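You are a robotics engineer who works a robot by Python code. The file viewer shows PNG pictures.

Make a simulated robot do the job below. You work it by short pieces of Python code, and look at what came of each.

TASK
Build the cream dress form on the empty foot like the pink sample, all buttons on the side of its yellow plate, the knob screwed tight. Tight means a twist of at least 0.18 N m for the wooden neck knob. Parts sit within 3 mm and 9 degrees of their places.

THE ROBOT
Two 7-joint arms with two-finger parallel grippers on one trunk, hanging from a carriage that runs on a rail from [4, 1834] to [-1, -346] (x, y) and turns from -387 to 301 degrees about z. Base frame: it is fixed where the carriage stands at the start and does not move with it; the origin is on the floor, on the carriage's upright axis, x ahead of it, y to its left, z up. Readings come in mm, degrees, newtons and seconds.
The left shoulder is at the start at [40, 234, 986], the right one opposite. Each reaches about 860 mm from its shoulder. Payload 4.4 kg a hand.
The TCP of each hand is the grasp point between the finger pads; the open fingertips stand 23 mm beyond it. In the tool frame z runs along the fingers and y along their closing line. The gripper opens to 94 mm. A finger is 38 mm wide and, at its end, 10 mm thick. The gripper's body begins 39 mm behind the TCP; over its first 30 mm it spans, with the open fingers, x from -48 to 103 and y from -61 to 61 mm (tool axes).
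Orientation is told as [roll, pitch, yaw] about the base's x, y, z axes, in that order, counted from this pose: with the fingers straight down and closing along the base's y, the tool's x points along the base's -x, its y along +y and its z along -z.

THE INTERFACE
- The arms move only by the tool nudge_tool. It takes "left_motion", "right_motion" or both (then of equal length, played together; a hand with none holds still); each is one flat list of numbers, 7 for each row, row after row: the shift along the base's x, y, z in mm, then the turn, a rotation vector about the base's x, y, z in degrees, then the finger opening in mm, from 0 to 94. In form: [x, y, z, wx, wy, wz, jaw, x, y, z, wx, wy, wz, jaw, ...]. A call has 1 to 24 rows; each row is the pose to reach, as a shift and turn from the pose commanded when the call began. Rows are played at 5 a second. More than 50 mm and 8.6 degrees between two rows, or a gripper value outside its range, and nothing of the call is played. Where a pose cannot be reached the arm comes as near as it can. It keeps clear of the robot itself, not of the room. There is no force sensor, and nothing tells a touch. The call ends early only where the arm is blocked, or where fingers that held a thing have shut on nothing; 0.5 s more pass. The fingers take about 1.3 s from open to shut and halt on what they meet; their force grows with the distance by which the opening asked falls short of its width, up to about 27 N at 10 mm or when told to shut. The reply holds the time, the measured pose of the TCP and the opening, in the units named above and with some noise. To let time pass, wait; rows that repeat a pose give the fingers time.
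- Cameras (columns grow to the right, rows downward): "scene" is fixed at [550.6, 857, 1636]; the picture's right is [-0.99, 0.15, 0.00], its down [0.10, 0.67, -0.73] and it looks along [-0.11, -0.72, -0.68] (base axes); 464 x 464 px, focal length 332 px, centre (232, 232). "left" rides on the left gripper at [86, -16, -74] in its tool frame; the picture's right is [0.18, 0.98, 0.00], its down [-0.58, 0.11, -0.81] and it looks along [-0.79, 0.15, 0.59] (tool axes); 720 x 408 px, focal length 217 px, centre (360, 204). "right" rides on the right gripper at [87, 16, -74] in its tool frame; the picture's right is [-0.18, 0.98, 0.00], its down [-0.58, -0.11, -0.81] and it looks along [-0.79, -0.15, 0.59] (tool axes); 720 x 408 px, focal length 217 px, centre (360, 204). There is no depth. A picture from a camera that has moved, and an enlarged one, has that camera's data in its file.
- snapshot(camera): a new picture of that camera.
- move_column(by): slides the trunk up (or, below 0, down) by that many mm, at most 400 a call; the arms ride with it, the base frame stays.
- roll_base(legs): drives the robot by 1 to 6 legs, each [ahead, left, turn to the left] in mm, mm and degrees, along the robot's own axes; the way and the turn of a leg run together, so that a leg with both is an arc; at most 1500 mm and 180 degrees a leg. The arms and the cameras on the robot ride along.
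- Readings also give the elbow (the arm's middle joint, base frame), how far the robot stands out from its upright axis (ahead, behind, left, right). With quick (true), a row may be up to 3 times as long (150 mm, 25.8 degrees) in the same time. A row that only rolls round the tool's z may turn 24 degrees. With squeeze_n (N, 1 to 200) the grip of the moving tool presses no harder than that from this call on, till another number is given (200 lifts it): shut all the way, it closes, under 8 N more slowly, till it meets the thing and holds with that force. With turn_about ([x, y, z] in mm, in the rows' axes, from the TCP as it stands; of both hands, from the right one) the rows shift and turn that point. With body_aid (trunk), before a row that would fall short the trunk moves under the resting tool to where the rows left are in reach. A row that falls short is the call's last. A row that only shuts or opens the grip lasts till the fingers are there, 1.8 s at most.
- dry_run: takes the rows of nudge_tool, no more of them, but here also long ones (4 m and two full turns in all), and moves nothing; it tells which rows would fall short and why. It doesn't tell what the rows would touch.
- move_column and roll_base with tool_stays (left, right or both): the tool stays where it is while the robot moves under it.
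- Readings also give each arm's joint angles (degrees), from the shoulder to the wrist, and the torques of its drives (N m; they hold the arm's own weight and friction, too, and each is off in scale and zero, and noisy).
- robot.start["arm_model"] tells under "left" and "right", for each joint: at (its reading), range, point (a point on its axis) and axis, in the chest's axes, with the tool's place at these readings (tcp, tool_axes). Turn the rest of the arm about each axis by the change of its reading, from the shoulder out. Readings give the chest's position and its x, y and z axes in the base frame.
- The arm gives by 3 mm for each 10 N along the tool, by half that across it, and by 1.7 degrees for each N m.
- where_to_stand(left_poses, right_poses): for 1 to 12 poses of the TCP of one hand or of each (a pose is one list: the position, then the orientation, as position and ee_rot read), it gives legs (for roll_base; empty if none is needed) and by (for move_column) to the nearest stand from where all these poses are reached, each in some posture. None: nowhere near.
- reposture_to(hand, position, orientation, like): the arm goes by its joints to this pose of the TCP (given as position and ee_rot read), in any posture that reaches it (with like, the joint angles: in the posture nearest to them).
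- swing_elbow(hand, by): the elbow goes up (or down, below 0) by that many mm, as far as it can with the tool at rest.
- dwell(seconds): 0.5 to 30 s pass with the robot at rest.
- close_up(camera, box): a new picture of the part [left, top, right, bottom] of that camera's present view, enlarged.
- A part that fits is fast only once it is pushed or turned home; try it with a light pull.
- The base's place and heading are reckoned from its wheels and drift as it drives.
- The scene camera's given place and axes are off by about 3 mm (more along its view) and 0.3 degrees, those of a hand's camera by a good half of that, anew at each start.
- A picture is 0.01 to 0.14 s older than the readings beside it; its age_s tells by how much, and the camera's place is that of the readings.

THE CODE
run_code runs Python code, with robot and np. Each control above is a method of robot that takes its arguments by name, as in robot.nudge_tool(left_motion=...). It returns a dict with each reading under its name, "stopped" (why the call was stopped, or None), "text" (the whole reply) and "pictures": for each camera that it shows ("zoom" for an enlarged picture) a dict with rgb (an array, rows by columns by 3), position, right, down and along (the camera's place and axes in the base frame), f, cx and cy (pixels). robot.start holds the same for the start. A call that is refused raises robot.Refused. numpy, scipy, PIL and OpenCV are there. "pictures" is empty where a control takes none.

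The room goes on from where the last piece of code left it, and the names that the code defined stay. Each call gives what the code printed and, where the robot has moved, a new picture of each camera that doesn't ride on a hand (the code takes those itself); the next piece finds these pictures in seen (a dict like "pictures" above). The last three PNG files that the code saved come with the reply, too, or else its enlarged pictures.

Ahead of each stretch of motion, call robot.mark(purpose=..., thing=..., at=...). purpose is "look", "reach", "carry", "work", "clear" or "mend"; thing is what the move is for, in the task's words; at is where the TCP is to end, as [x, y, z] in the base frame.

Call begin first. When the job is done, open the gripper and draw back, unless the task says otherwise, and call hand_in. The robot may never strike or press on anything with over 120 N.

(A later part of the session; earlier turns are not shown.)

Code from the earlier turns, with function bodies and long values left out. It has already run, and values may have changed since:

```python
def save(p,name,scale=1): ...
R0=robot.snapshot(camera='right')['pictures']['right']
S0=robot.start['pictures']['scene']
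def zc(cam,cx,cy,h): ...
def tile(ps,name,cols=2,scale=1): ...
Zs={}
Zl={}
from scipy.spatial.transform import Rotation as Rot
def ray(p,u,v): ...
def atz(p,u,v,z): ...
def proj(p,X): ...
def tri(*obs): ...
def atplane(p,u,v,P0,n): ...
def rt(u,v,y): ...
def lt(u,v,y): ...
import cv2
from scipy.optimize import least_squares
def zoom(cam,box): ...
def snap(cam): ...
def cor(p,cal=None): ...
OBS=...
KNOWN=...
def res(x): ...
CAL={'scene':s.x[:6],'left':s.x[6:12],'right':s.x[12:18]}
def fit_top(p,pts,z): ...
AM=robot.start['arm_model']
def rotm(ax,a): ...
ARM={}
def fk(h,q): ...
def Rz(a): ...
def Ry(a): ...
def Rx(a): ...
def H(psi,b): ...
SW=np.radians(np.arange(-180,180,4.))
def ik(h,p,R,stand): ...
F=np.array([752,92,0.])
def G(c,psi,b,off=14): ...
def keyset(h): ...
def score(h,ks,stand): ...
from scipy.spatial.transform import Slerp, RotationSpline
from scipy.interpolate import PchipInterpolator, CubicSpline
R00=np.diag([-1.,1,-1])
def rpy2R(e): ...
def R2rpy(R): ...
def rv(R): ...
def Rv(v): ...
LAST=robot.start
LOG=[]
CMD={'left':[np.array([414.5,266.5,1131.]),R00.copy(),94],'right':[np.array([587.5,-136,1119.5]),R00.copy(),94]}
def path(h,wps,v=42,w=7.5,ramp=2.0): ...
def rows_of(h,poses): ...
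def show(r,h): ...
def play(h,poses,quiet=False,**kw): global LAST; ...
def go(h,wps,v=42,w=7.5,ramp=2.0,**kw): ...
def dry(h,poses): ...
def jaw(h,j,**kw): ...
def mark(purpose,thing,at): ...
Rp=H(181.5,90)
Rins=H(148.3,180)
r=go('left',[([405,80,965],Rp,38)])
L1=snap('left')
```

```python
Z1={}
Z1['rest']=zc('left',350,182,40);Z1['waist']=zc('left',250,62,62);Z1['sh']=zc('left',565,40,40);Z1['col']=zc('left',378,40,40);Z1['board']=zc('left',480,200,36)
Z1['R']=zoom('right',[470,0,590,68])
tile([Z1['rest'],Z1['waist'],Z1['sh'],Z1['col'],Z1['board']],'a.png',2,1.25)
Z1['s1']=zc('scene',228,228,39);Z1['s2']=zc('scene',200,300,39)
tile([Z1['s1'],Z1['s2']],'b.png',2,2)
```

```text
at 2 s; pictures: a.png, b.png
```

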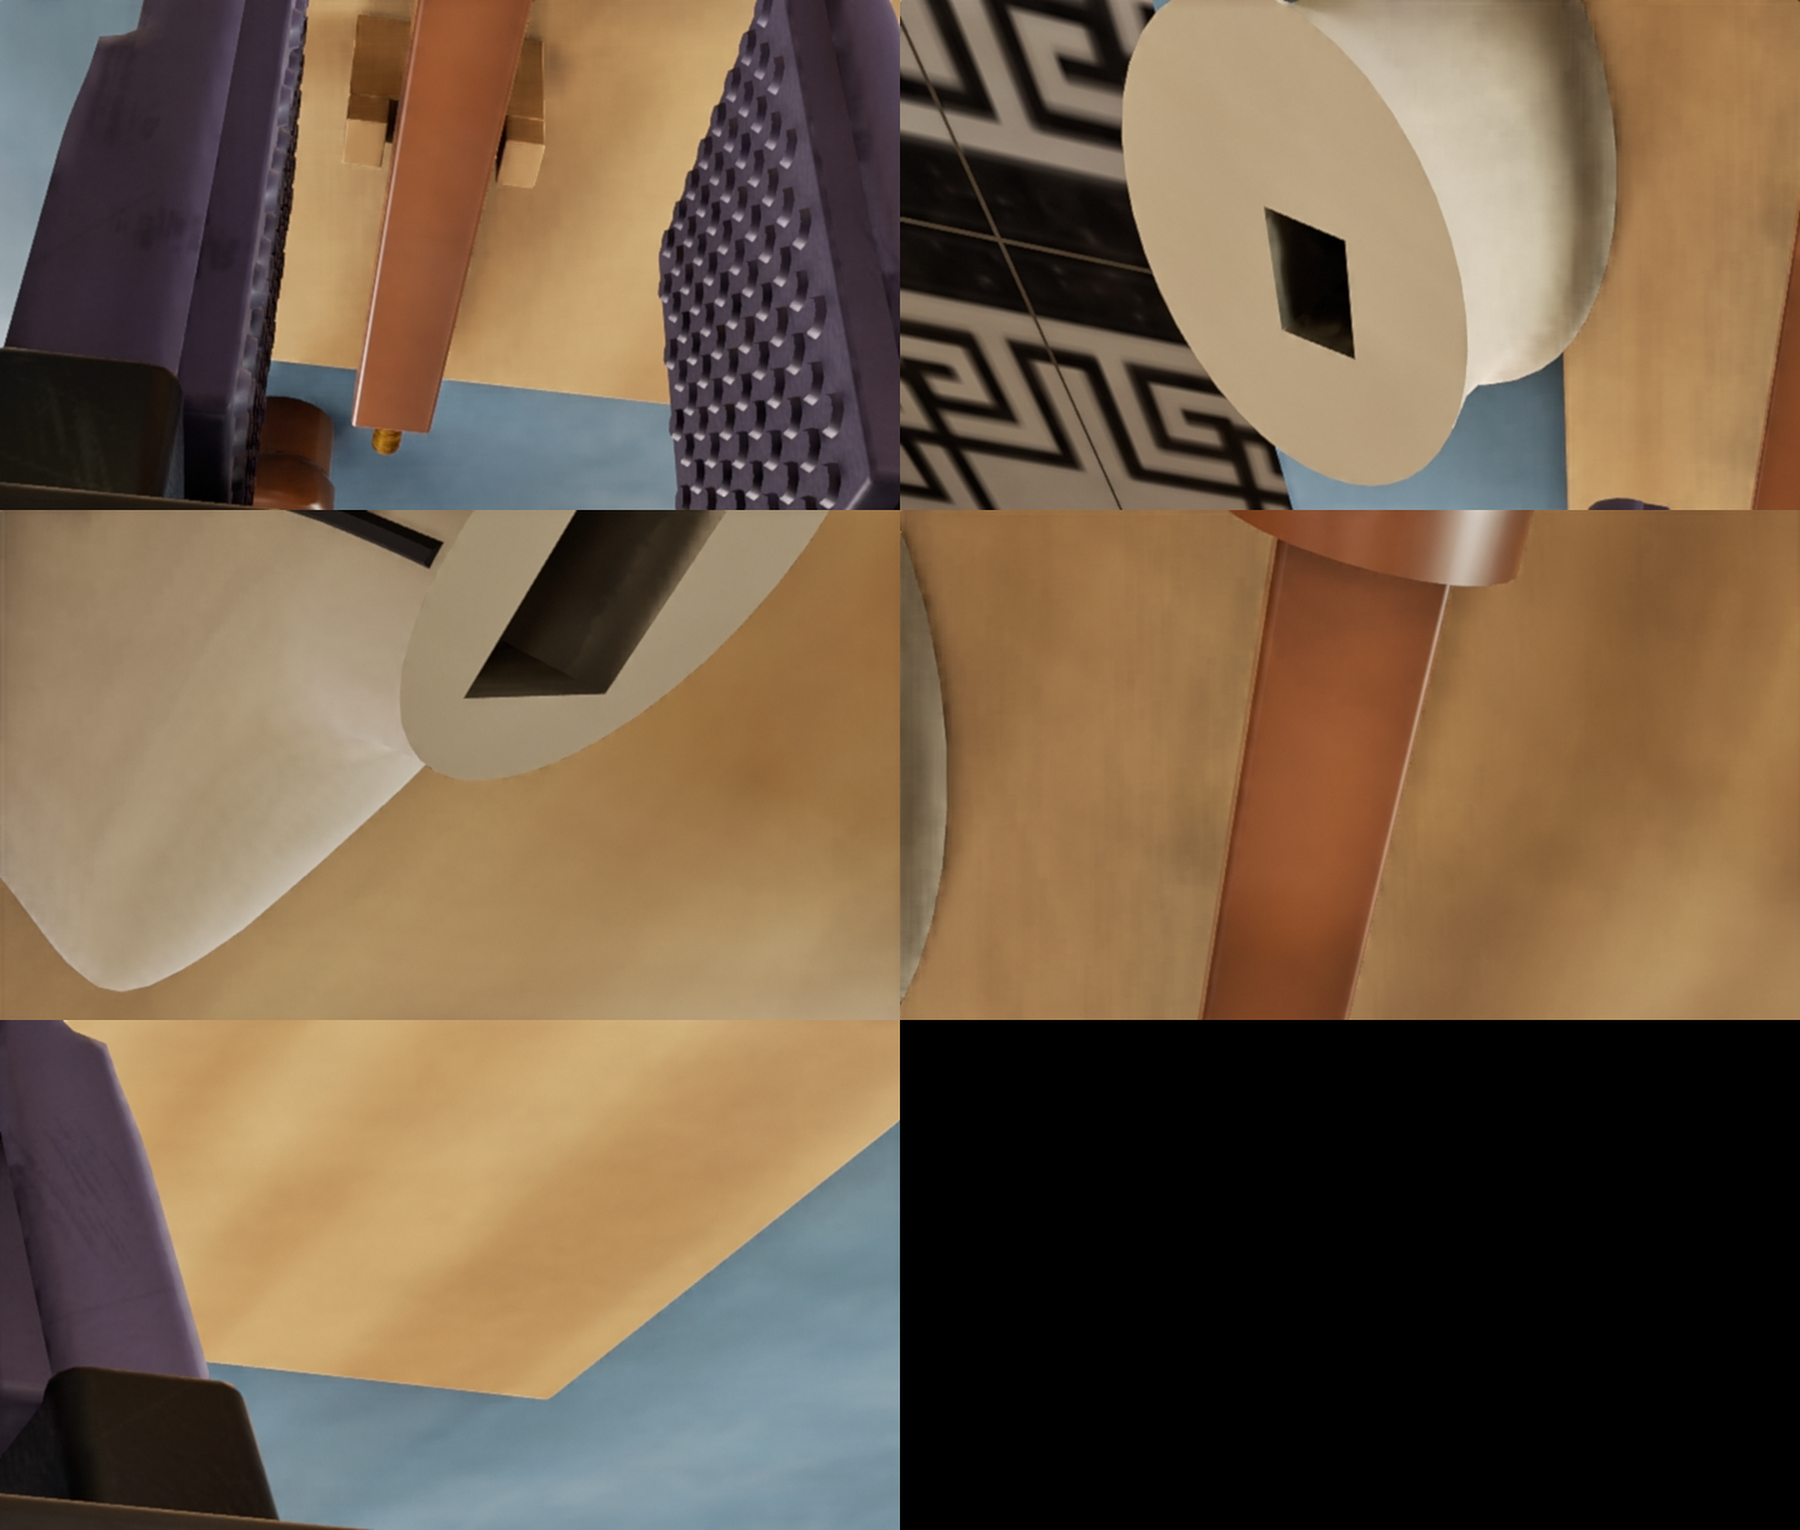

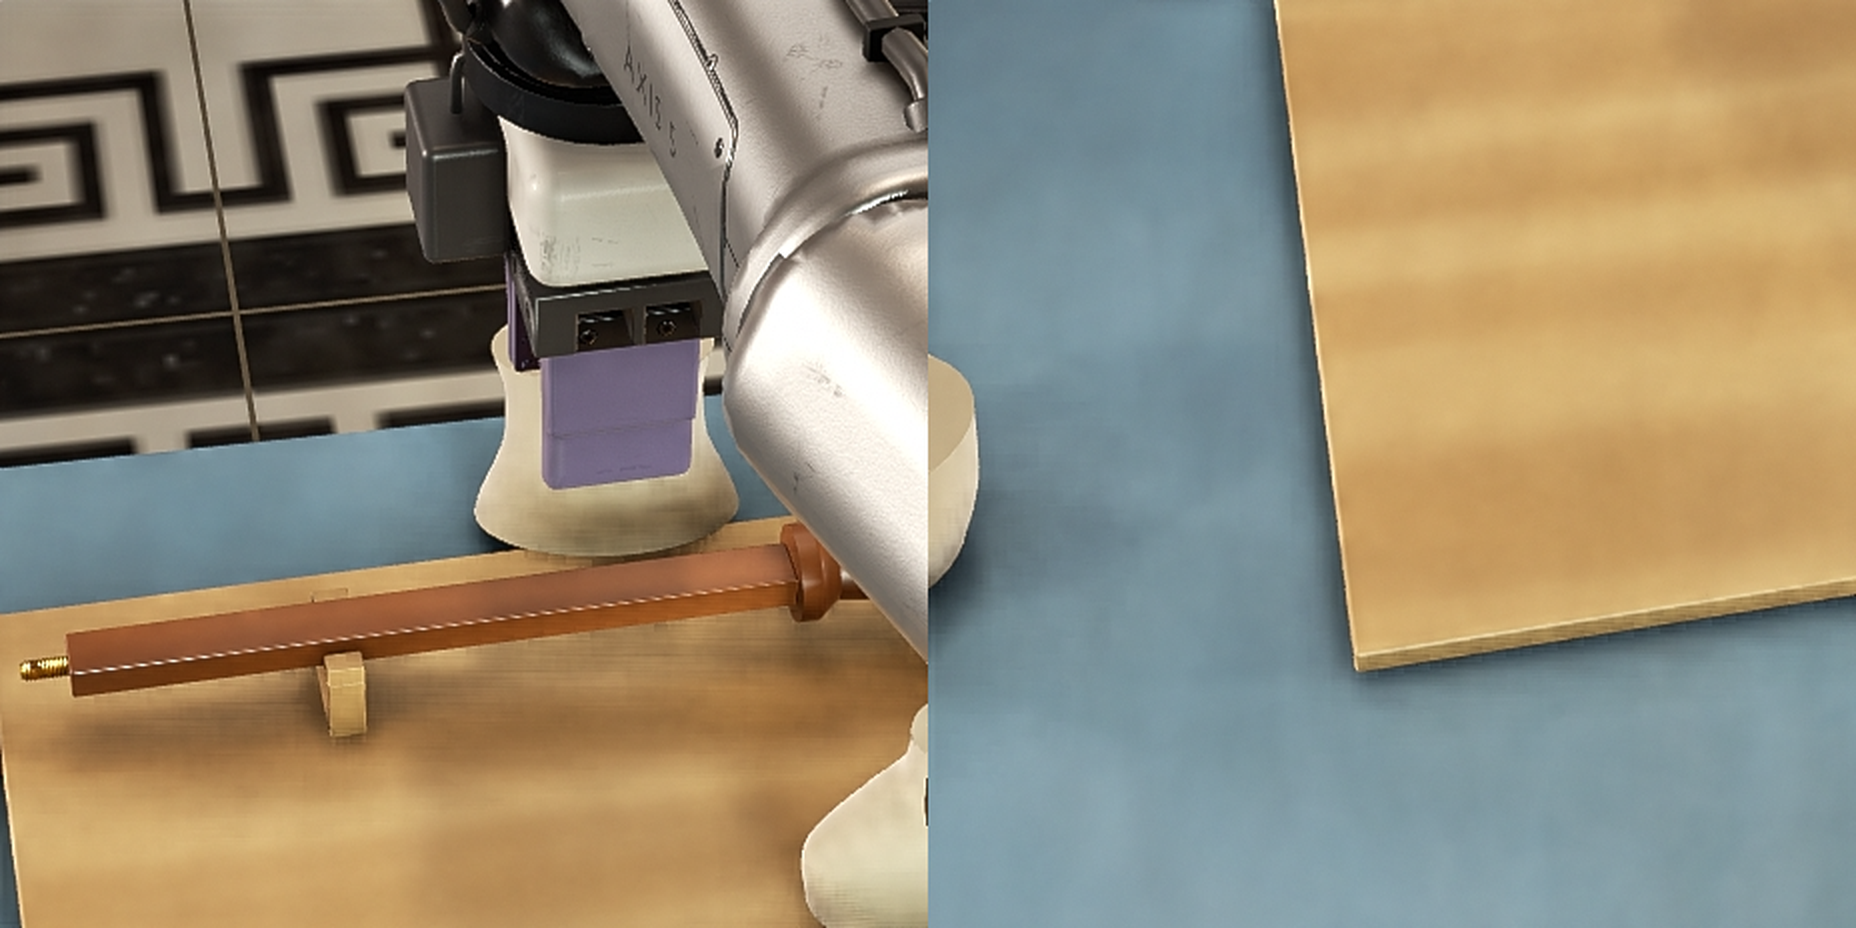

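```python
def T(p,u,v,i,cols=2,scale=1.25):
    h,w=p['rgb'].shape[:2]; return (p,u/scale-(i%cols)*w,v/scale-(i//cols)*h)
OBS[9].append(T(Z1['rest'],352,426,0));OBS[10].append(T(Z1['rest'],429,433,0));OBS[12].append(T(Z1['rest'],535,188,0));OBS[14].append(T(Z1['rest'],543,41,0))
OBS.append([T(Z1['board'],549,1399,4),(Zl['board'],1086-720,636-408),T(Z1['s2'],1354,657,1,2,2)])
for a,b in [((1283,329),(446,1206)),((1264,206),(549,1203)),((1345,240),(554,1236)),((1355,360),(450,1242))]:
    OBS.append([T(Z1['waist'],*a,1),T(Zs['waist'],*b,2,2,2)])
OBS.append([T(Z1['sh'],463,698,2),T(Zs['sh'],1352,295,1,2,2)]);OBS.append([T(Z1['sh'],607,693,2),T(Zs['sh'],1382,345,1,2,2)])
OBS.append([T(Z1['rest'],342,163,0),(Zl['rest'],268,673-408),T(Z1['s1'],312,594,0,2,2)])
def vkey(p): return (p['cam'],p['stand'],tuple(np.round(p['position'],1)),tuple(np.round(p['along'],4)))
VOFF={};SOFF={0:np.zeros(4)}
def cor(p,cal=None,voff=None,soff=None):
    "camera corrected, in the world (= first stand's base) frame"
    c=(cal or CAL)[p['cam']]+(VOFF if voff is None else voff).get(vkey(p),0)
    if 'R_' not in p:
        U,_,Vt=np.linalg.svd(np.stack([p['right'],p['down'],p['along']],1));p['R_']=U@Vt
    R=p['R_'];a=np.linalg.norm(c[3:])
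    R2=R@rotm(c[3:]/a,np.radians(a)) if a>0 else R
    pos=p['position']+R@c[:3]
    if p['cam']!='scene' and p['stand']:
        s=(soff or SOFF)[p['stand']];Q=Rz(s[3]);pos=Q@(pos-PIV)+PIV+s[:3];R2=Q@R2
    q={k:p[k] for k in ('rgb','f','cx','cy','cam')};q['position']=pos;q['right'],q['down'],q['along']=R2.T
    return q
PIV=np.array([0,100,0.])
def BA(verbose=True):
    global CAL,VOFF,SOFF
    keys=sorted({vkey(o[0]) for ob in OBS for o in ob if o[0]['cam']!='scene'});st=[k for k in SOFF if k]
    def unp(x):
        cal={'scene':x[:6],'left':x[6:12],'right':x[12:18]};n=18+6*len(keys)
        return cal,{k:x[18+6*i:24+6*i] for i,k in enumerate(keys)},{0:np.zeros(4),**{k:x[n+4*i:n+4*i+4] for i,k in enumerate(st)}}
    def res(x):
        cal,vo,so=unp(x)
        r=[x[:3]/[3,3,5],x[3:6]/0.3,x[6:9]/1.7,x[9:12]/0.17,x[12:15]/1.7,x[15:18]/0.17]+[v/[.35,.35,.35,.05,.05,.05] for v in vo.values()]+[so[k]/[6,6,.5,1] for k in st]
        for ob in OBS:
            rs=[ray(cor(p,cal,vo,so),u,v) for p,u,v in ob]
            A=sum(np.eye(3)-np.outer(d,d) for o,d in rs);X=np.linalg.solve(A,sum(o-d*(d@o) for o,d in rs))
            for o,d in rs: e=X-o;r.append((e-d*(d@e))/0.2)
        for p,u,v,X in KNOWN:
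            o,d=ray(cor(p,cal,vo,so),u,v);r.append(np.cross(X-o,d)/1.5)
        return np.concatenate(r)
    x0=np.concatenate([CAL['scene'],CAL['left'],CAL['right']]+[VOFF.get(k,np.zeros(6)) for k in keys]+[SOFF[k] for k in st])
    s=least_squares(res,x0,loss='soft_l1',f_scale=2,max_nfev=12)
    CAL,VOFF,SOFF=unp(s.x)
    if verbose: print(s.x[:18].reshape(3,6),'cost',s.cost,SOFF)
def ctri(*ob): return tri(*[(cor(p),u,v) for p,u,v in ob])
BA()
for v in VOFF.values(): print(v)
for i,ob in enumerate(OBS): print(i,*ctri(*ob))
```

```text
[[-0.49 -4.65  2.11 -0.02  0.4   0.3 ]
 [-0.75 -0.04  0.77  0.12 -0.    0.33]
 [ 0.12  0.44 -0.93 -0.05  0.12 -0.12]] cost 35.60642789611863 {0: array([0., 0., 0., 0.])}
[-0.21  0.21 -0.04 -0.01 -0.01 -0.02]
[ 0.18 -0.21  0.07  0.02  0.01  0.04]
[ 0.01  0.02 -0.04 -0.    0.01 -0.01]
0 [753.25  79.36 880.48] [0.22 0.22]
1 [741.25  86.92 880.23] [0.1 0.1]
2 [751.95 104.12 879.84] [0.2 0.2]
3 [764.18  96.7  880.67] [0.32 0.32]
4 [695.61 275.78 884.17] [0.05 0.13 0.1 ]
5 [679.03 273.41 884.26] [0.08 0.11 0.08]
6 [677.61 283.95 884.22] [0.12 0.09 0.04]
7 [694.26 286.6  884.27] [0.14 0.19 0.07]
8 [571.85  34.66 845.83] [0.07 0.07]
9 [549.78  75.72 875.82] [0.29 0.14 0.2 ]
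10 [549.82  91.13 875.51] [0.15 0.27 0.19]
11 [549.78  91.19 866.45] [0.06 0.06]
12 [480.46  97.84 872.45] [0.66 0.08 0.61]
13 [480.03  98.   846.64] [0.13 0.13]
14 [470.35  97.84 846.46] [0.11 0.17 0.15]
15 [772.7   50.65 860.26] [0.12 0.12]
16 [797.65  91.71 860.18] [0.06 0.06]
17 [565.25 335.48 846.46] [0.12 0.26 0.14]
18 [395.54  -2.85 896.08] [0.15 0.15]
19 [378.88  -1.17 896.1 ] [0.03 0.03]
20 [380.05   9.53 898.25] [0.03 0.03]
21 [396.91   7.76 897.85] [0.15 0.15]
22 [332.19 170.81 901.71] [0.24 0.24]
23 [329.93 181.47 901.88] [0.11 0.11]
24 [481.15  66.11 871.6 ] [0.18 0.3  0.47]
at 2 s; pictures: none, as the robot has not moved
```

```python
def caz(t,z): return atz(cor(t[0]),t[1],t[2],z)
for a,b,p,i in [((1275,540),(1450,586),Z1['col'],3),((1200,1015),(1350,1015),Z1['col'],3),((415,5),(532,5),Z1['rest'],0),((352,426),(430,433),Z1['rest'],0)]:
    A_=caz(T(p,*a,i),875.5);B_=caz(T(p,*b,i),875.5);print(A_,B_,(A_+B_)/2,B_[1]-A_[1])
for uv,z in [((66,635),875.5),((786,545),875.5),((74,697),866),((790,607),866),((20,671),871),((793,523),880.5),((803,621),861.5)]: print(uv,caz(T(Z1['s1'],*uv,0,2,2),z))
for uv,z in [((1570,356),877.5),((1608,438),877.5),((1602,509),864.2),((1442,463),877.5),((1423,374),877.5),((1443,531),864.2)]:
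    print(uv,caz(T(Zs['tenon'],*uv,1,2,2),z))
```

```text
[348.71  70.81 875.5 ] [348.54  86.89 875.5 ] [348.63  78.85 875.5 ] 16.077679984691912
[388.89  71.61 875.5 ] [385.53  87.9  875.5 ] [387.21  79.75 875.5 ] 16.295055656759374
[444.5   72.77 875.5 ] [441.16  89.13 875.5 ] [442.83  80.95 875.5 ] 16.359632883145878
[550.43  75.59 875.5 ] [549.78  91.52 875.5 ] [550.1   83.55 875.5 ] 15.935326297466233
(66, 635) [549.73  76.08 875.5 ]
(786, 545) [347.48  71.85 875.5 ]
(74, 697) [549.38  90.74 866.  ]
(790, 607) [349.07  86.94 866.  ]
(20, 671) [563.18  83.47 871.  ]
(793, 523) [345.02  68.5  880.5 ]
(803, 621) [345.46  88.53 861.5 ]
(1570, 356) [251.34  67.03 877.5 ]
(1608, 438) [250.58  84.75 877.5 ]
(1602, 509) [250.27  85.74 864.2 ]
(1442, 463) [275.53  86.09 877.5 ]
(1423, 374) [273.46  67.43 877.5 ]
(1443, 531) [274.23  86.59 864.2 ]
at 2 s; pictures: none, as the robot has not moved
```

```python
def meas(h): return np.array(LAST[h+'_position']),rpy2R(LAST[h+'_ee_rot'])
CMD['left'][0]=CMD['left'][0]+[-0.8,-0.8,-0.6]
r=go('left',[([405,80.2,877],H(181.45,90),34)],v=30)
L2=snap('left');save(L2,'a.png',2)
print({k:v for k,v in L2.items() if k!='rgb'})
```

```text
t 3.8 stopped None left [405.7, 80.3, 876.3] [0.2, 0.0, 1.3] grip 34.3 | err [ 0.7  0.1 -0.7] [ 0.2   0.   -0.15]
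   q [110.6, 30.4, -104.4, 121.4, 103.5, -78.0, 88.7] tau [17.23, -0.34, 8.01, -1.5, -0.06, 0.09, -0.19] elbow [357.7, 398.7, 1097.7] chest [-0.4, -0.7, 986.0]
{'position': array([318.9,  61.3, 949.7]), 'right': array([-0.21,  0.98,  0.  ]), 'down': array([0.58, 0.12, 0.81]), 'along': array([ 0.79,  0.17, -0.59]), 'f': 216.9, 'cx': 360.0, 'cy': 204.0, 'age_s': 0.051, 'cam': 'left', 'stand': 0}
at 4 s; pictures: scene, a.png
```

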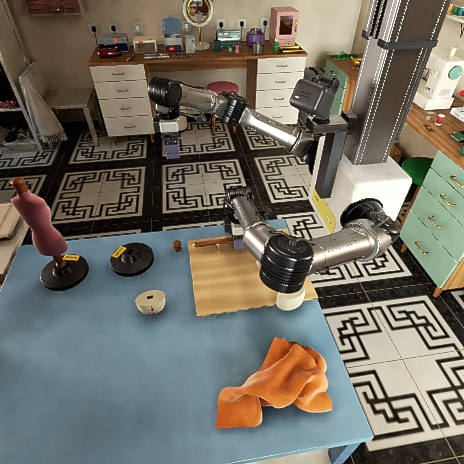

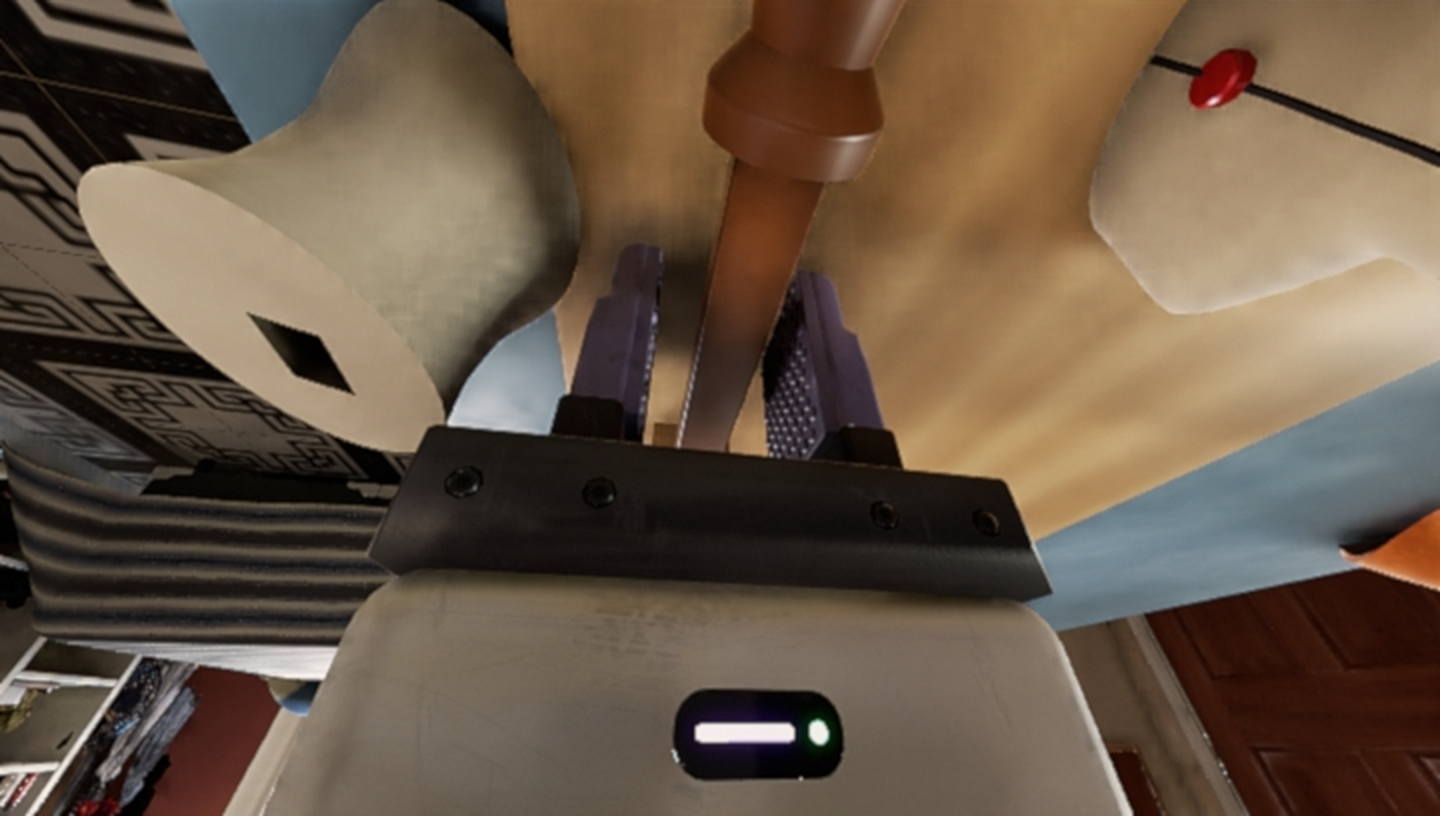

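```python
r=jaw('left',0)
L3=snap('left')
SOCK=np.array([752.66,91.78,880.3]);YAW=58.1
Rins=H(YAW+90,180)
tipT=np.array([155,0,5.3])
ph=SOCK+[0,0,14]-Rins@tipT
Ra=CMD['left'][1]
mid=lambda A,B,t:Rv(rv(B@A.T)*t)@A
ps=path('left',[([405,80.2,925],Ra,0),([470,90,1030],mid(Ra,Rins,0.3),0),([690,98,1085],mid(Ra,Rins,0.88),0),(ph+[0,0,15],Rins,0),(ph,Rins,0)],w=7)
for p,R,j in ps: print(p,p+R@tipT)
save(L3,'a.png',2)
if r['left_grip_width']>11 and dry('left',ps):
    mark('carry','pole',SOCK-[0,0,25]-Rins@tipT)
    r=play('left',ps)
    L4=snap('left');R4=snap('right')
    tile([L3,L4,R4],'a.png',2,1)
    Z4s=zc('scene',130,240,30);Z4r=zc('right',520,135,34)
    save(Z4s,'b.png',2.5);save(Z4r,'c.png',2)
```

```text
t 4.8 stopped None left [405.6, 79.5, 877.5] [0.2, 0.0, 1.3] grip 15.6 | err [ 0.6 -0.7  0.5] [ 0.2   0.   -0.15]
   q [110.7, 30.5, -104.3, 121.4, 103.6, -78.1, 88.6] tau [17.4, -0.57, 8.13, -1.4, -0.06, 0.04, -0.03] elbow [361.3, 399.2, 1100.2] chest [-0.4, -0.7, 986.0]
[405.    80.2  886.92] [250.05  76.28 881.62]
[405.    80.2  916.67] [250.05  76.28 911.37]
[408.61  80.91 949.84] [254.61  80.63 931.43]
[421.38  83.28 979.07] [270.29  87.08 944.27]
[ 439.82   86.34 1004.22] [293.5   93.63 953.33]
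[ 460.2    89.07 1023.32] [320.44  99.21 956.84]
[ 479.63   90.7  1035.44] [348.15 103.   954.11]
[ 500.92   92.11 1045.87] [379.31 105.87 950.6 ]
[ 524.49   93.46 1055.46] [414.22 107.95 947.36]
[ 550.01   94.72 1064.03] [452.41 109.19 944.37]
[ 577.17   95.83 1071.38] [493.38 109.56 941.6 ]
[ 605.65   96.76 1077.34] [536.63 109.02 939.  ]
[ 635.1    97.46 1081.72] [581.63 107.53 936.48]
[ 665.23   97.89 1084.32] [627.87 105.1  933.97]
[ 696.42   97.89 1084.7 ] [675.52 101.59 931.07]
[ 734.87   95.63 1075.9 ] [728.92  95.66 920.92]
[ 748.16   94.58 1059.23] [752.66  91.78 904.23]
[ 748.16   94.58 1049.3 ] [752.66  91.78 894.3 ]
dry: 18 every row is in reach
t 8.9 stopped None left [748.7, 95.8, 1049.7] [82.1, -89.7, -114.1] grip 15.6 | err [0.54 1.22 0.4 ] [ 0.27 -0.12 -0.1 ]
   q [92.1, 31.5, -83.1, 80.2, 26.0, -18.6, 63.0] tau [23.6, 0.81, 10.5, 0.14, -0.38, 0.42, -0.1] elbow [374.6, 402.7, 1003.9] chest [-0.2, -0.6, 985.5]
at 9 s; pictures: scene, a.png, b.png, c.png
```

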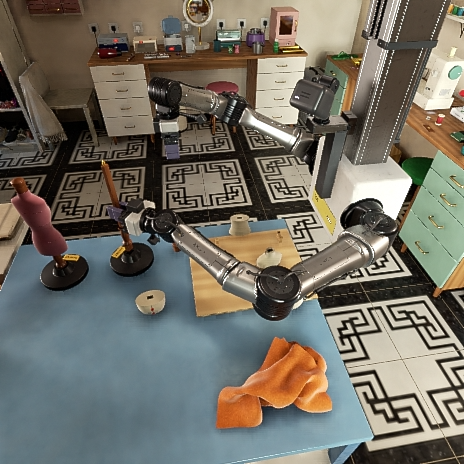

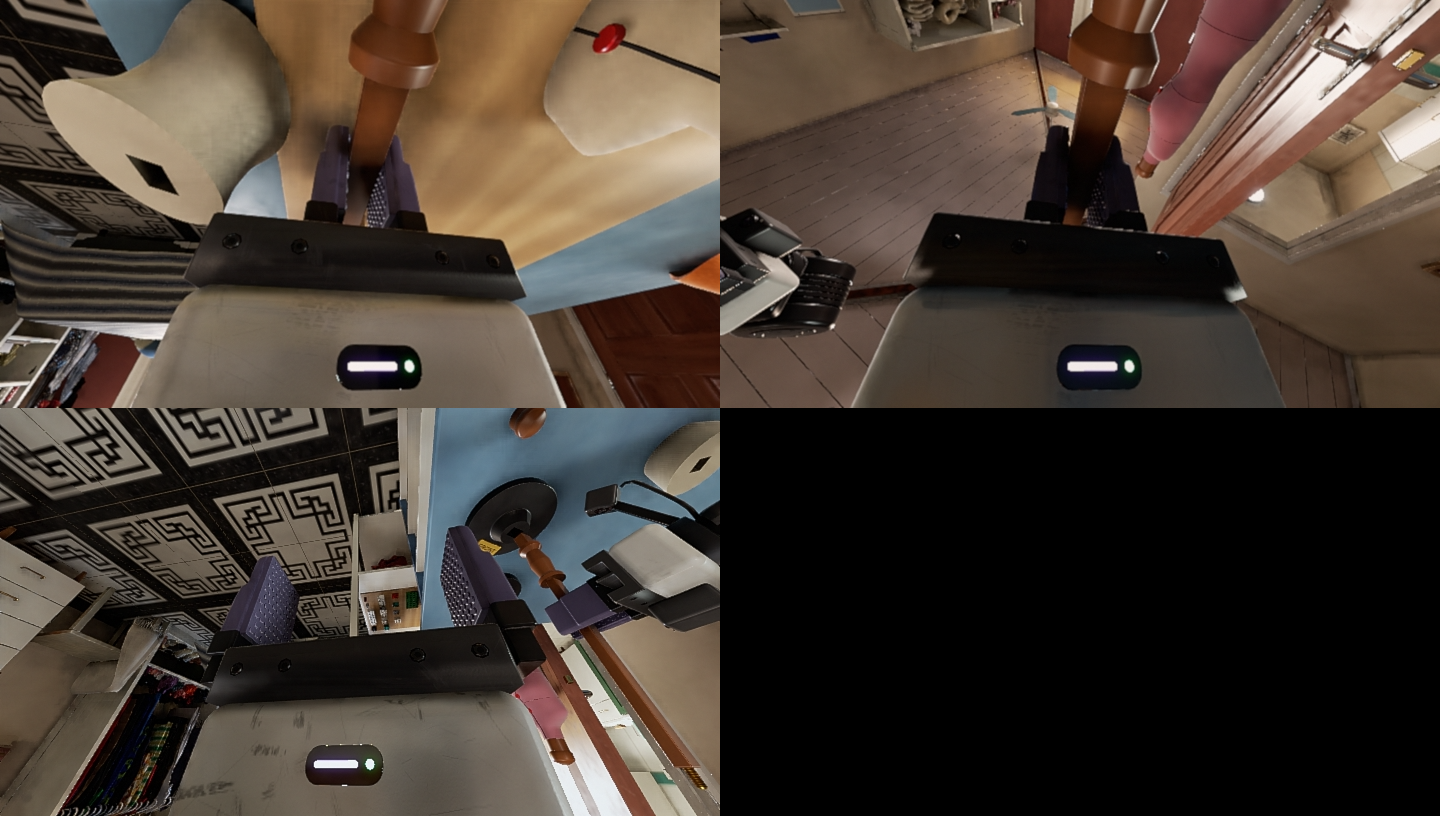

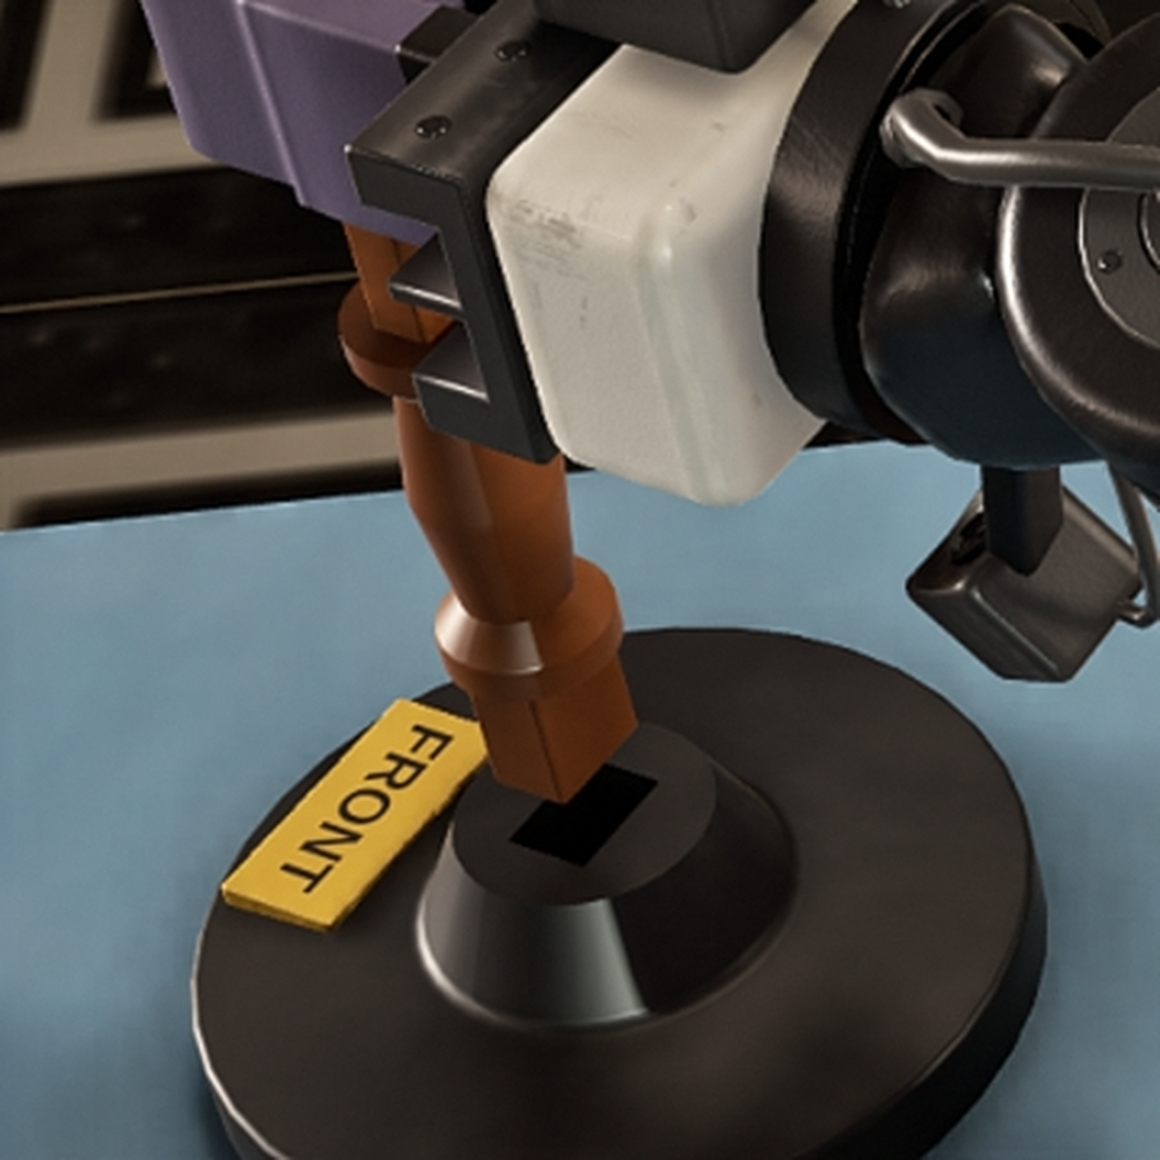

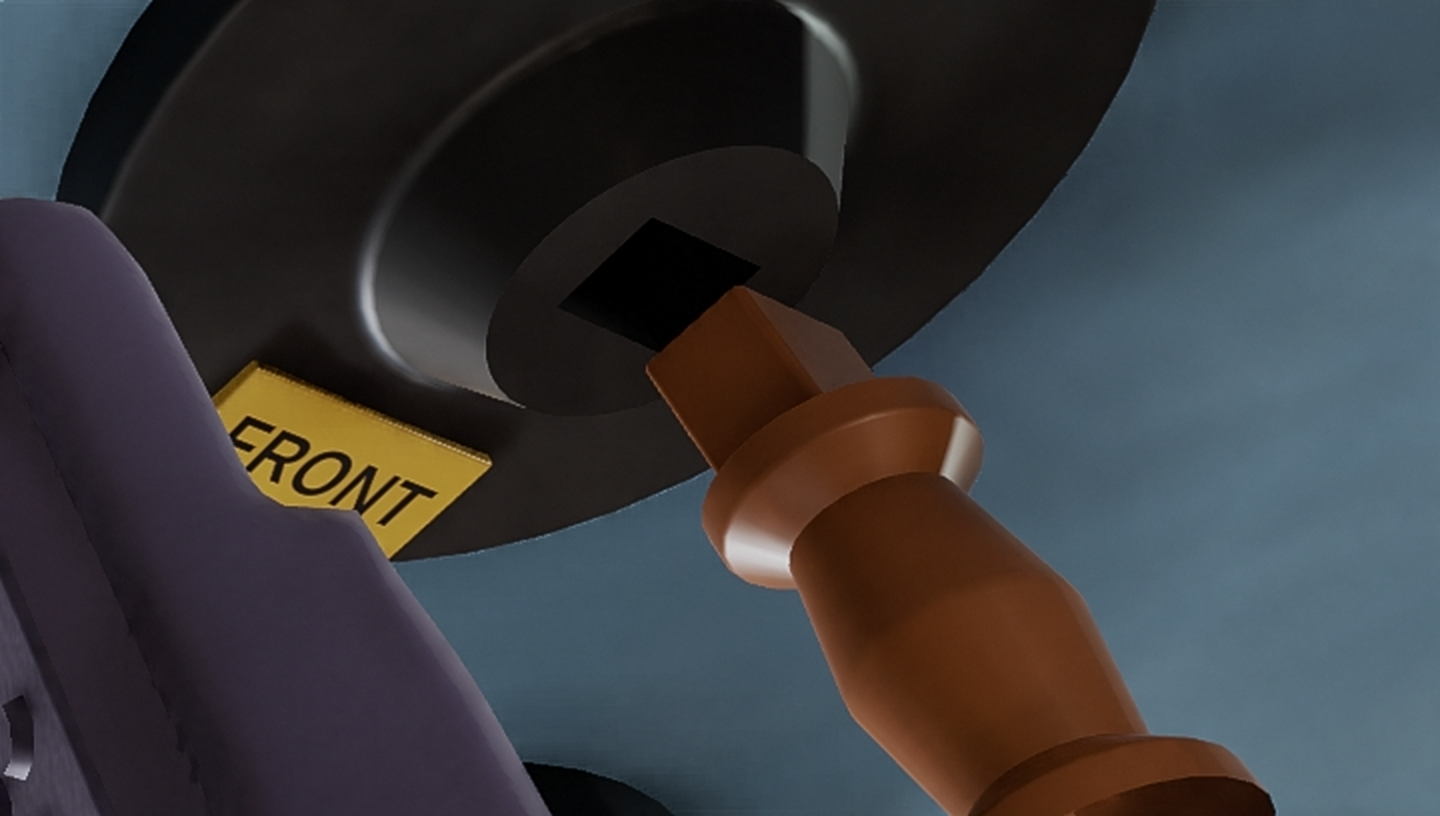

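```python
def rect(c,yaw,a,b):
    # corners 0:(-long,+front) 1:(-long,-front) 2:(+long,-front) 3:(+long,+front)
    return np.array(c)+np.array([[-a,-b,0],[-a,b,0],[a,b,0],[a,-b,0]])/2@Rz(yaw).T
def fitrect(obs,x0):
    def res(x):
        C=rect(x[:3],x[3],x[4],x[5]);r=[]
        for p,i,u,v in obs:
            o,d=ray(cor(p),u,v);r.append(np.cross(C[i]-o,d))
        return np.concatenate(r)
    s=least_squares(res,x0);return s.x,np.abs(s.fun).max()
so=[(Z4s,i,u/2.5,v/2.5) for i,u,v in [(1,658,783),(2,582,867),(3,507,841)]]+[(Z4r,i,u/2,v/2) for i,u,v in [(0,558,305),(1,652,217),(2,762,267)]]
te=[(Z4s,i,u/2.5,v/2.5) for i,u,v in [(1,639,724),(2,565,805),(3,495,780)]]+[(Z4r,i,u/2,v/2) for i,u,v in [(0,644,368),(1,739,283),(2,845,332)]]
print(fitrect(so,[*SOCK,58,20,14]));print(fitrect(te,[*SOCK,58,20,14]))
Z4st=zc('scene',105,166,16);Z4rt=zoom('right',[630,335,720,400])
save(Z4st,'a.png',2);save(Z4rt,'b.png',2)
```

```text
(array([753.05,  91.79, 879.94,  57.87,  20.52,  14.51]), np.float64(0.12909694248386927))
(array([751.78,  95.  , 896.95,  57.69,  19.58,  13.63]), np.float64(0.05624223924914418))
at 9 s; pictures: a.png, b.png
```

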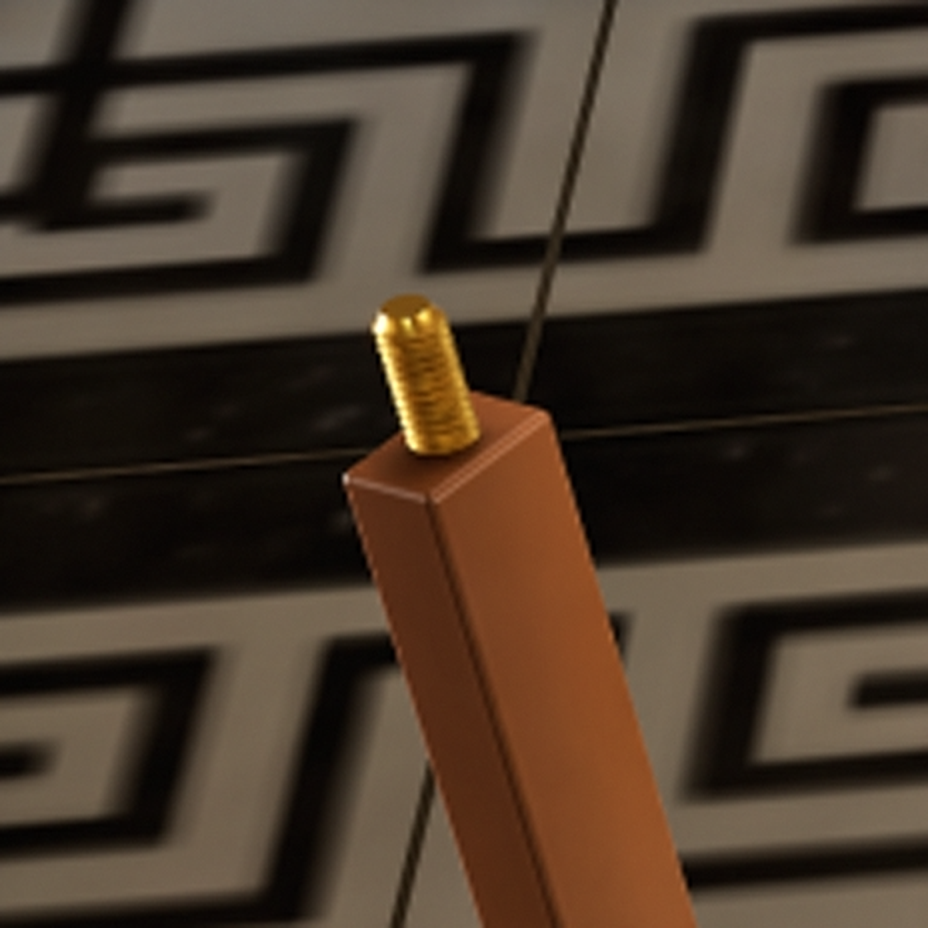

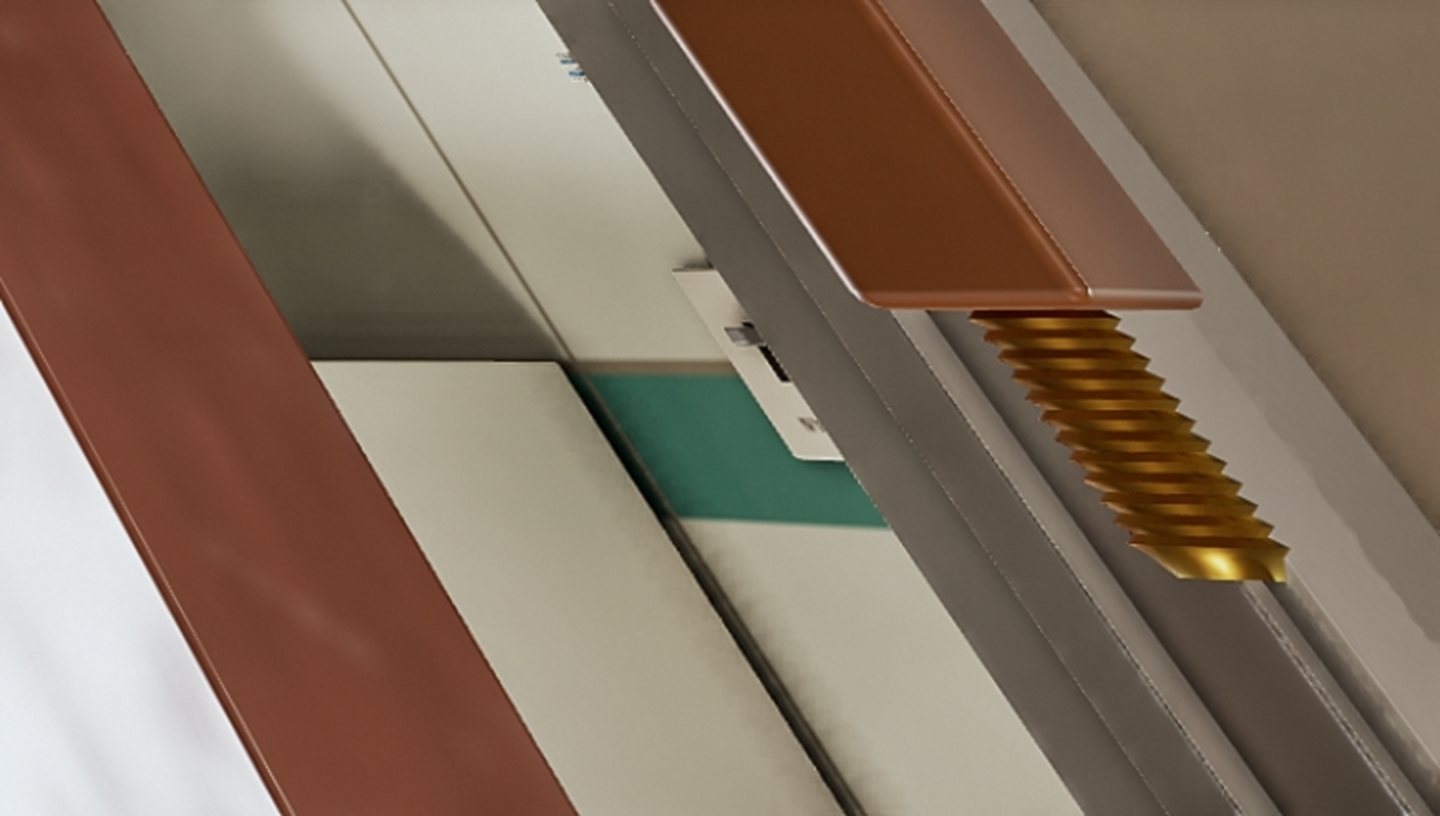

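```python
tp=[(Z4st,i,u/2,v/2) for i,u,v in [(1,551,411),(2,431,501),(3,341,478)]]+[(Z4rt,i,u/2,v/2) for i,u,v in [(0,857,298),(1,1084,293),(2,1206,302)]]
print(fitrect(tp,[*SOCK[:2],1195,58,16,10]))
print(ctri((Z4st,405/2,305/2),(Z4rt,1232/2,579/2)))
OBS.append([(Z4st,405/2,305/2),(Z4rt,1232/2,579/2)])
OBS.append([(Z4st,551/2,411/2),(Z4rt,1084/2,293/2)])
OBS.append([(Z4s,658/2.5,783/2.5),(Z4r,652/2,217/2)]);OBS.append([(Z4s,582/2.5,867/2.5),(Z4r,762/2,267/2)])
BA()
fs=fitrect(so,[*SOCK,58,20,14]);ft=fitrect(te,[*SOCK,58,20,14]);fp_=fitrect(tp,[*SOCK[:2],1195,58,16,10])
print(fs,ft,fp_,ctri(*OBS[-4]),sep='\n')
print(R4['position'],R0['position'],R4['along']-R0['along'])
```

```text
(array([ 751.13,   92.52, 1192.47,   54.  ,   15.33,    9.67]), np.float64(1.853049954101948))
(array([ 751.18,   92.78, 1206.11]), array([1.75, 1.75]))
[[ 1.07 -3.55  3.82  0.03  0.29  0.33]
 [-0.37  0.48  1.38  0.1   0.03  0.29]
 [-2.27  1.8  -3.44  0.11  0.07  0.02]] cost 40.44817898421026 {0: array([0., 0., 0., 0.])}
(array([753.2 ,  91.63, 879.71,  57.74,  20.61,  14.57]), np.float64(0.10945044263860382))
(array([751.96,  94.89, 896.8 ,  57.67,  19.64,  13.69]), np.float64(0.08034034958592429))
(array([ 751.38,   92.54, 1193.65,   57.31,   15.77,    9.49]), np.float64(0.1564961504644624))
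(array([ 751.38,   92.44, 1207.23]), array([0.01, 0.01]))
[ 501.3 -119.2 1192.6] [ 501.1 -119.4 1192.6] [0. 0. 0.]
at 9 s; pictures: none, as the robot has not moved
```

```python
SOCK=fs[0][:3].copy();YAW=57.8
def adj(h,pt,shift,rot=(0,0,0)):
    "commanded pose after turning about the point pt and shifting"
    Q=Rv(np.array(rot,float));p,R,_=CMD[h];pt=np.array(pt,float)
    return Q@(p-pt)+pt+np.array(shift,float),Q@R
p,R=adj('left',ft[0][:3],[1.24,-3.26,-14],[-0.4,0.11,0.1])
r=go('left',[(p,R,0)],v=8,ramp=1)
Z5s=zc('scene',131,247,16);Z5r=zc('right',518,127,20)
save(Z5s,'b.png',2.5);save(Z5r,'c.png',2)
```

```text
t 9.9 stopped None left [749.7, 93.7, 1034.3] [-112.0, -89.7, 80.0] grip 15.6 | err [ 0.01  1.32 -1.01] [ 0.1  -0.06 -0.2 ]
   q [89.8, 31.1, -81.9, 80.0, 22.6, -18.4, 64.9] tau [23.7, -0.07, 10.04, 1.15, -0.12, 0.67, -0.16] elbow [375.3, 401.2, 991.3] chest [0.5, 0.5, 988.0]
at 10 s; pictures: scene, b.png, c.png
```

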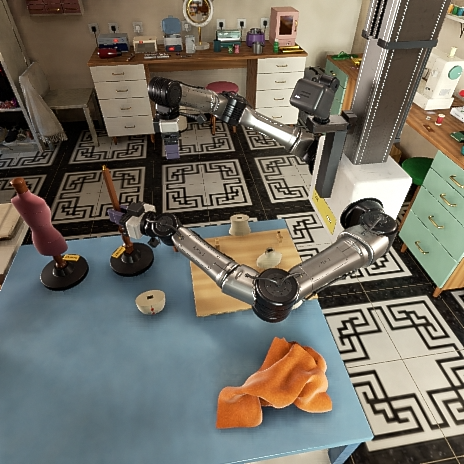

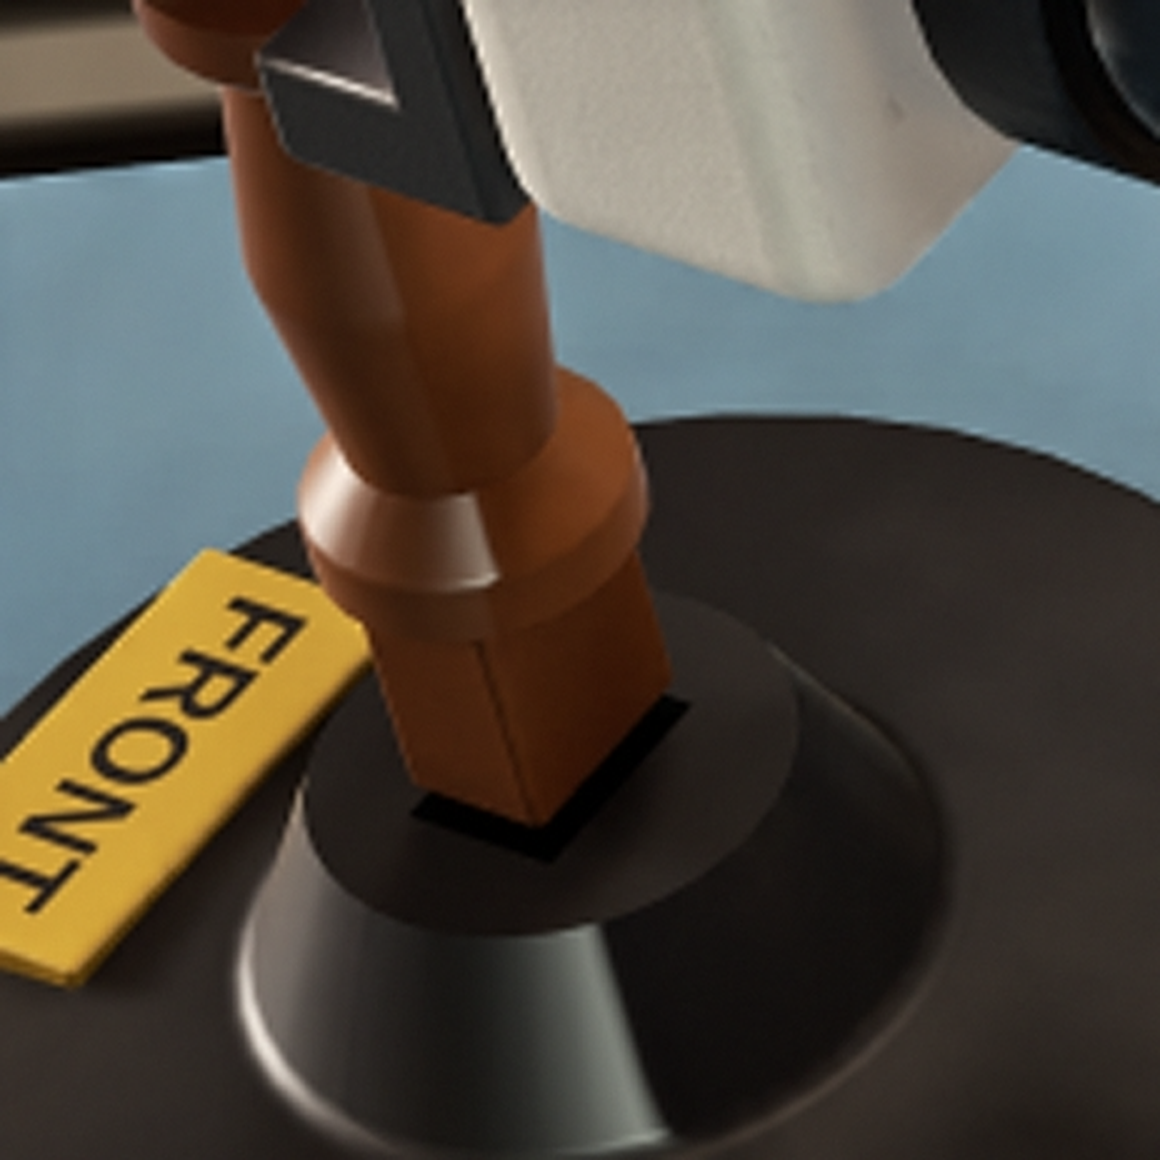

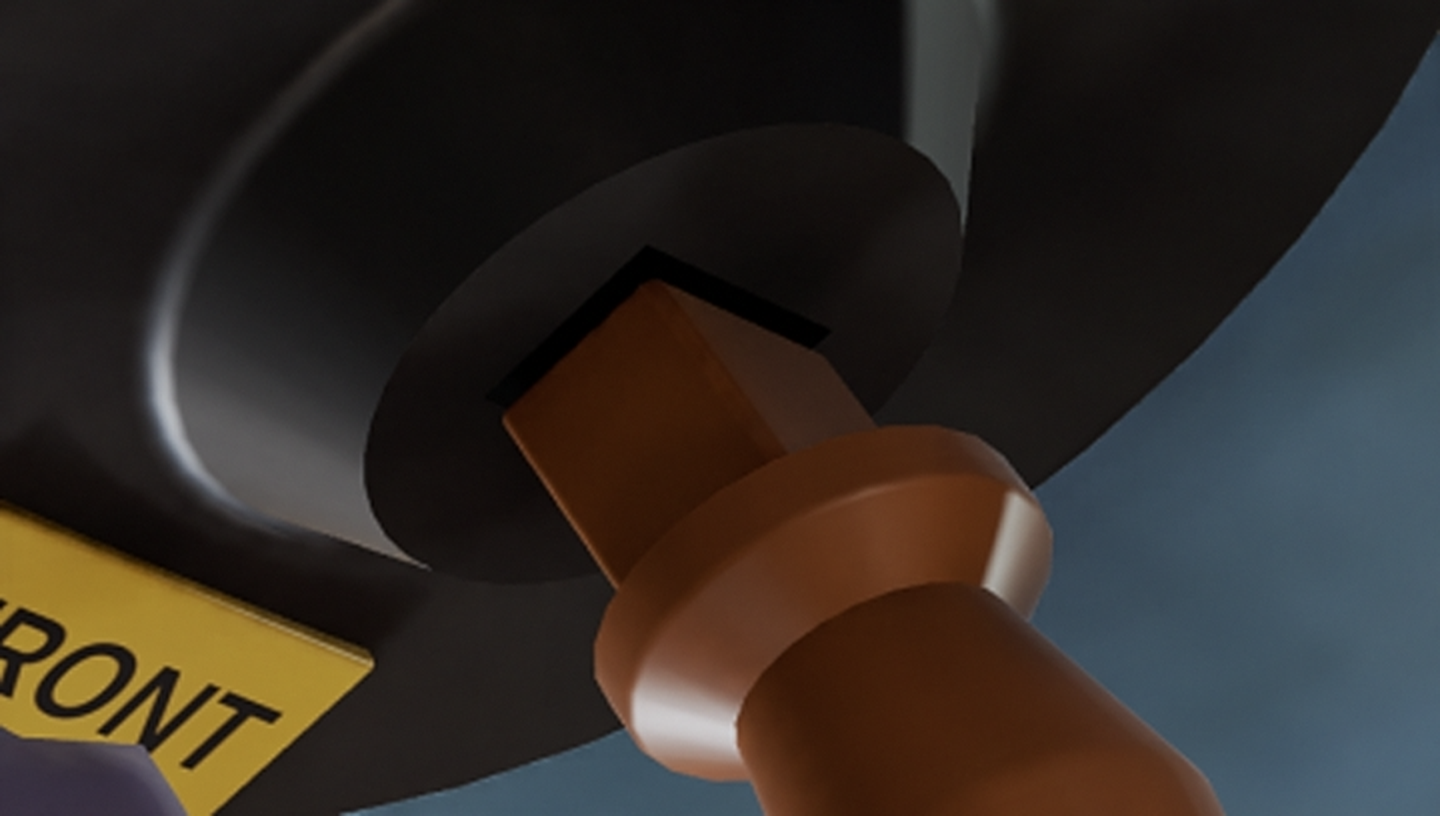

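```python
so=[(Z5s,i,u/2.5,v/2.5) for i,u,v in [(1,691,705),(2,552,863),(3,409,815)]]+[(Z5r,i,u/2,v/2) for i,u,v in [(0,484,398),(1,648,245),(2,833,330)]]
te=[(Z5s,i,u/2.5,v/2.5) for i,u,v in [(1,674,678),(2,539,829),(3,410,783)]]+[(Z5r,i,u/2,v/2) for i,u,v in [(0,499,418),(1,654,275),(2,826,356)]]
fs=fitrect(so,[*SOCK,58,20,14]);ft=fitrect(te,[*SOCK,58,20,14]);print(fs,ft,ft[0]-fs[0],sep='\n')
def jac(h,r):
    p,R,P,A=fk(h,r[h+'_joint angles']);C=np.array(r['chest axes']).T
    return np.vstack([C@np.cross(A,p-P).T/1000,C@A.T])
def force(h,r,r0):
    "force and moment that the hand exerts, from the change of the drive torques"
    J=jac(h,r);dt=np.array(r[h+'_joint torques'])-np.array(r0[h+'_joint torques'])
    W=1/np.array([.7,.7,.5,.5,.15,.15,.1])
    A=np.vstack([J.T*W[:,None],np.diag([1/50]*3+[1/0.5]*3)])
    return np.linalg.lstsq(A,np.r_[dt*W,np.zeros(6)],rcond=None)[0]
rfree=LAST
```

```text
(array([753.13,  91.32, 879.56,  58.12,  20.49,  14.75]), np.float64(0.08439043426707826))
(array([753.26,  90.58, 882.4 ,  57.63,  19.41,  13.65]), np.float64(0.0995386113394261))
[ 0.13 -0.74  2.84 -0.49 -1.08 -1.1 ]
at 10 s; pictures: none, as the robot has not moved
```

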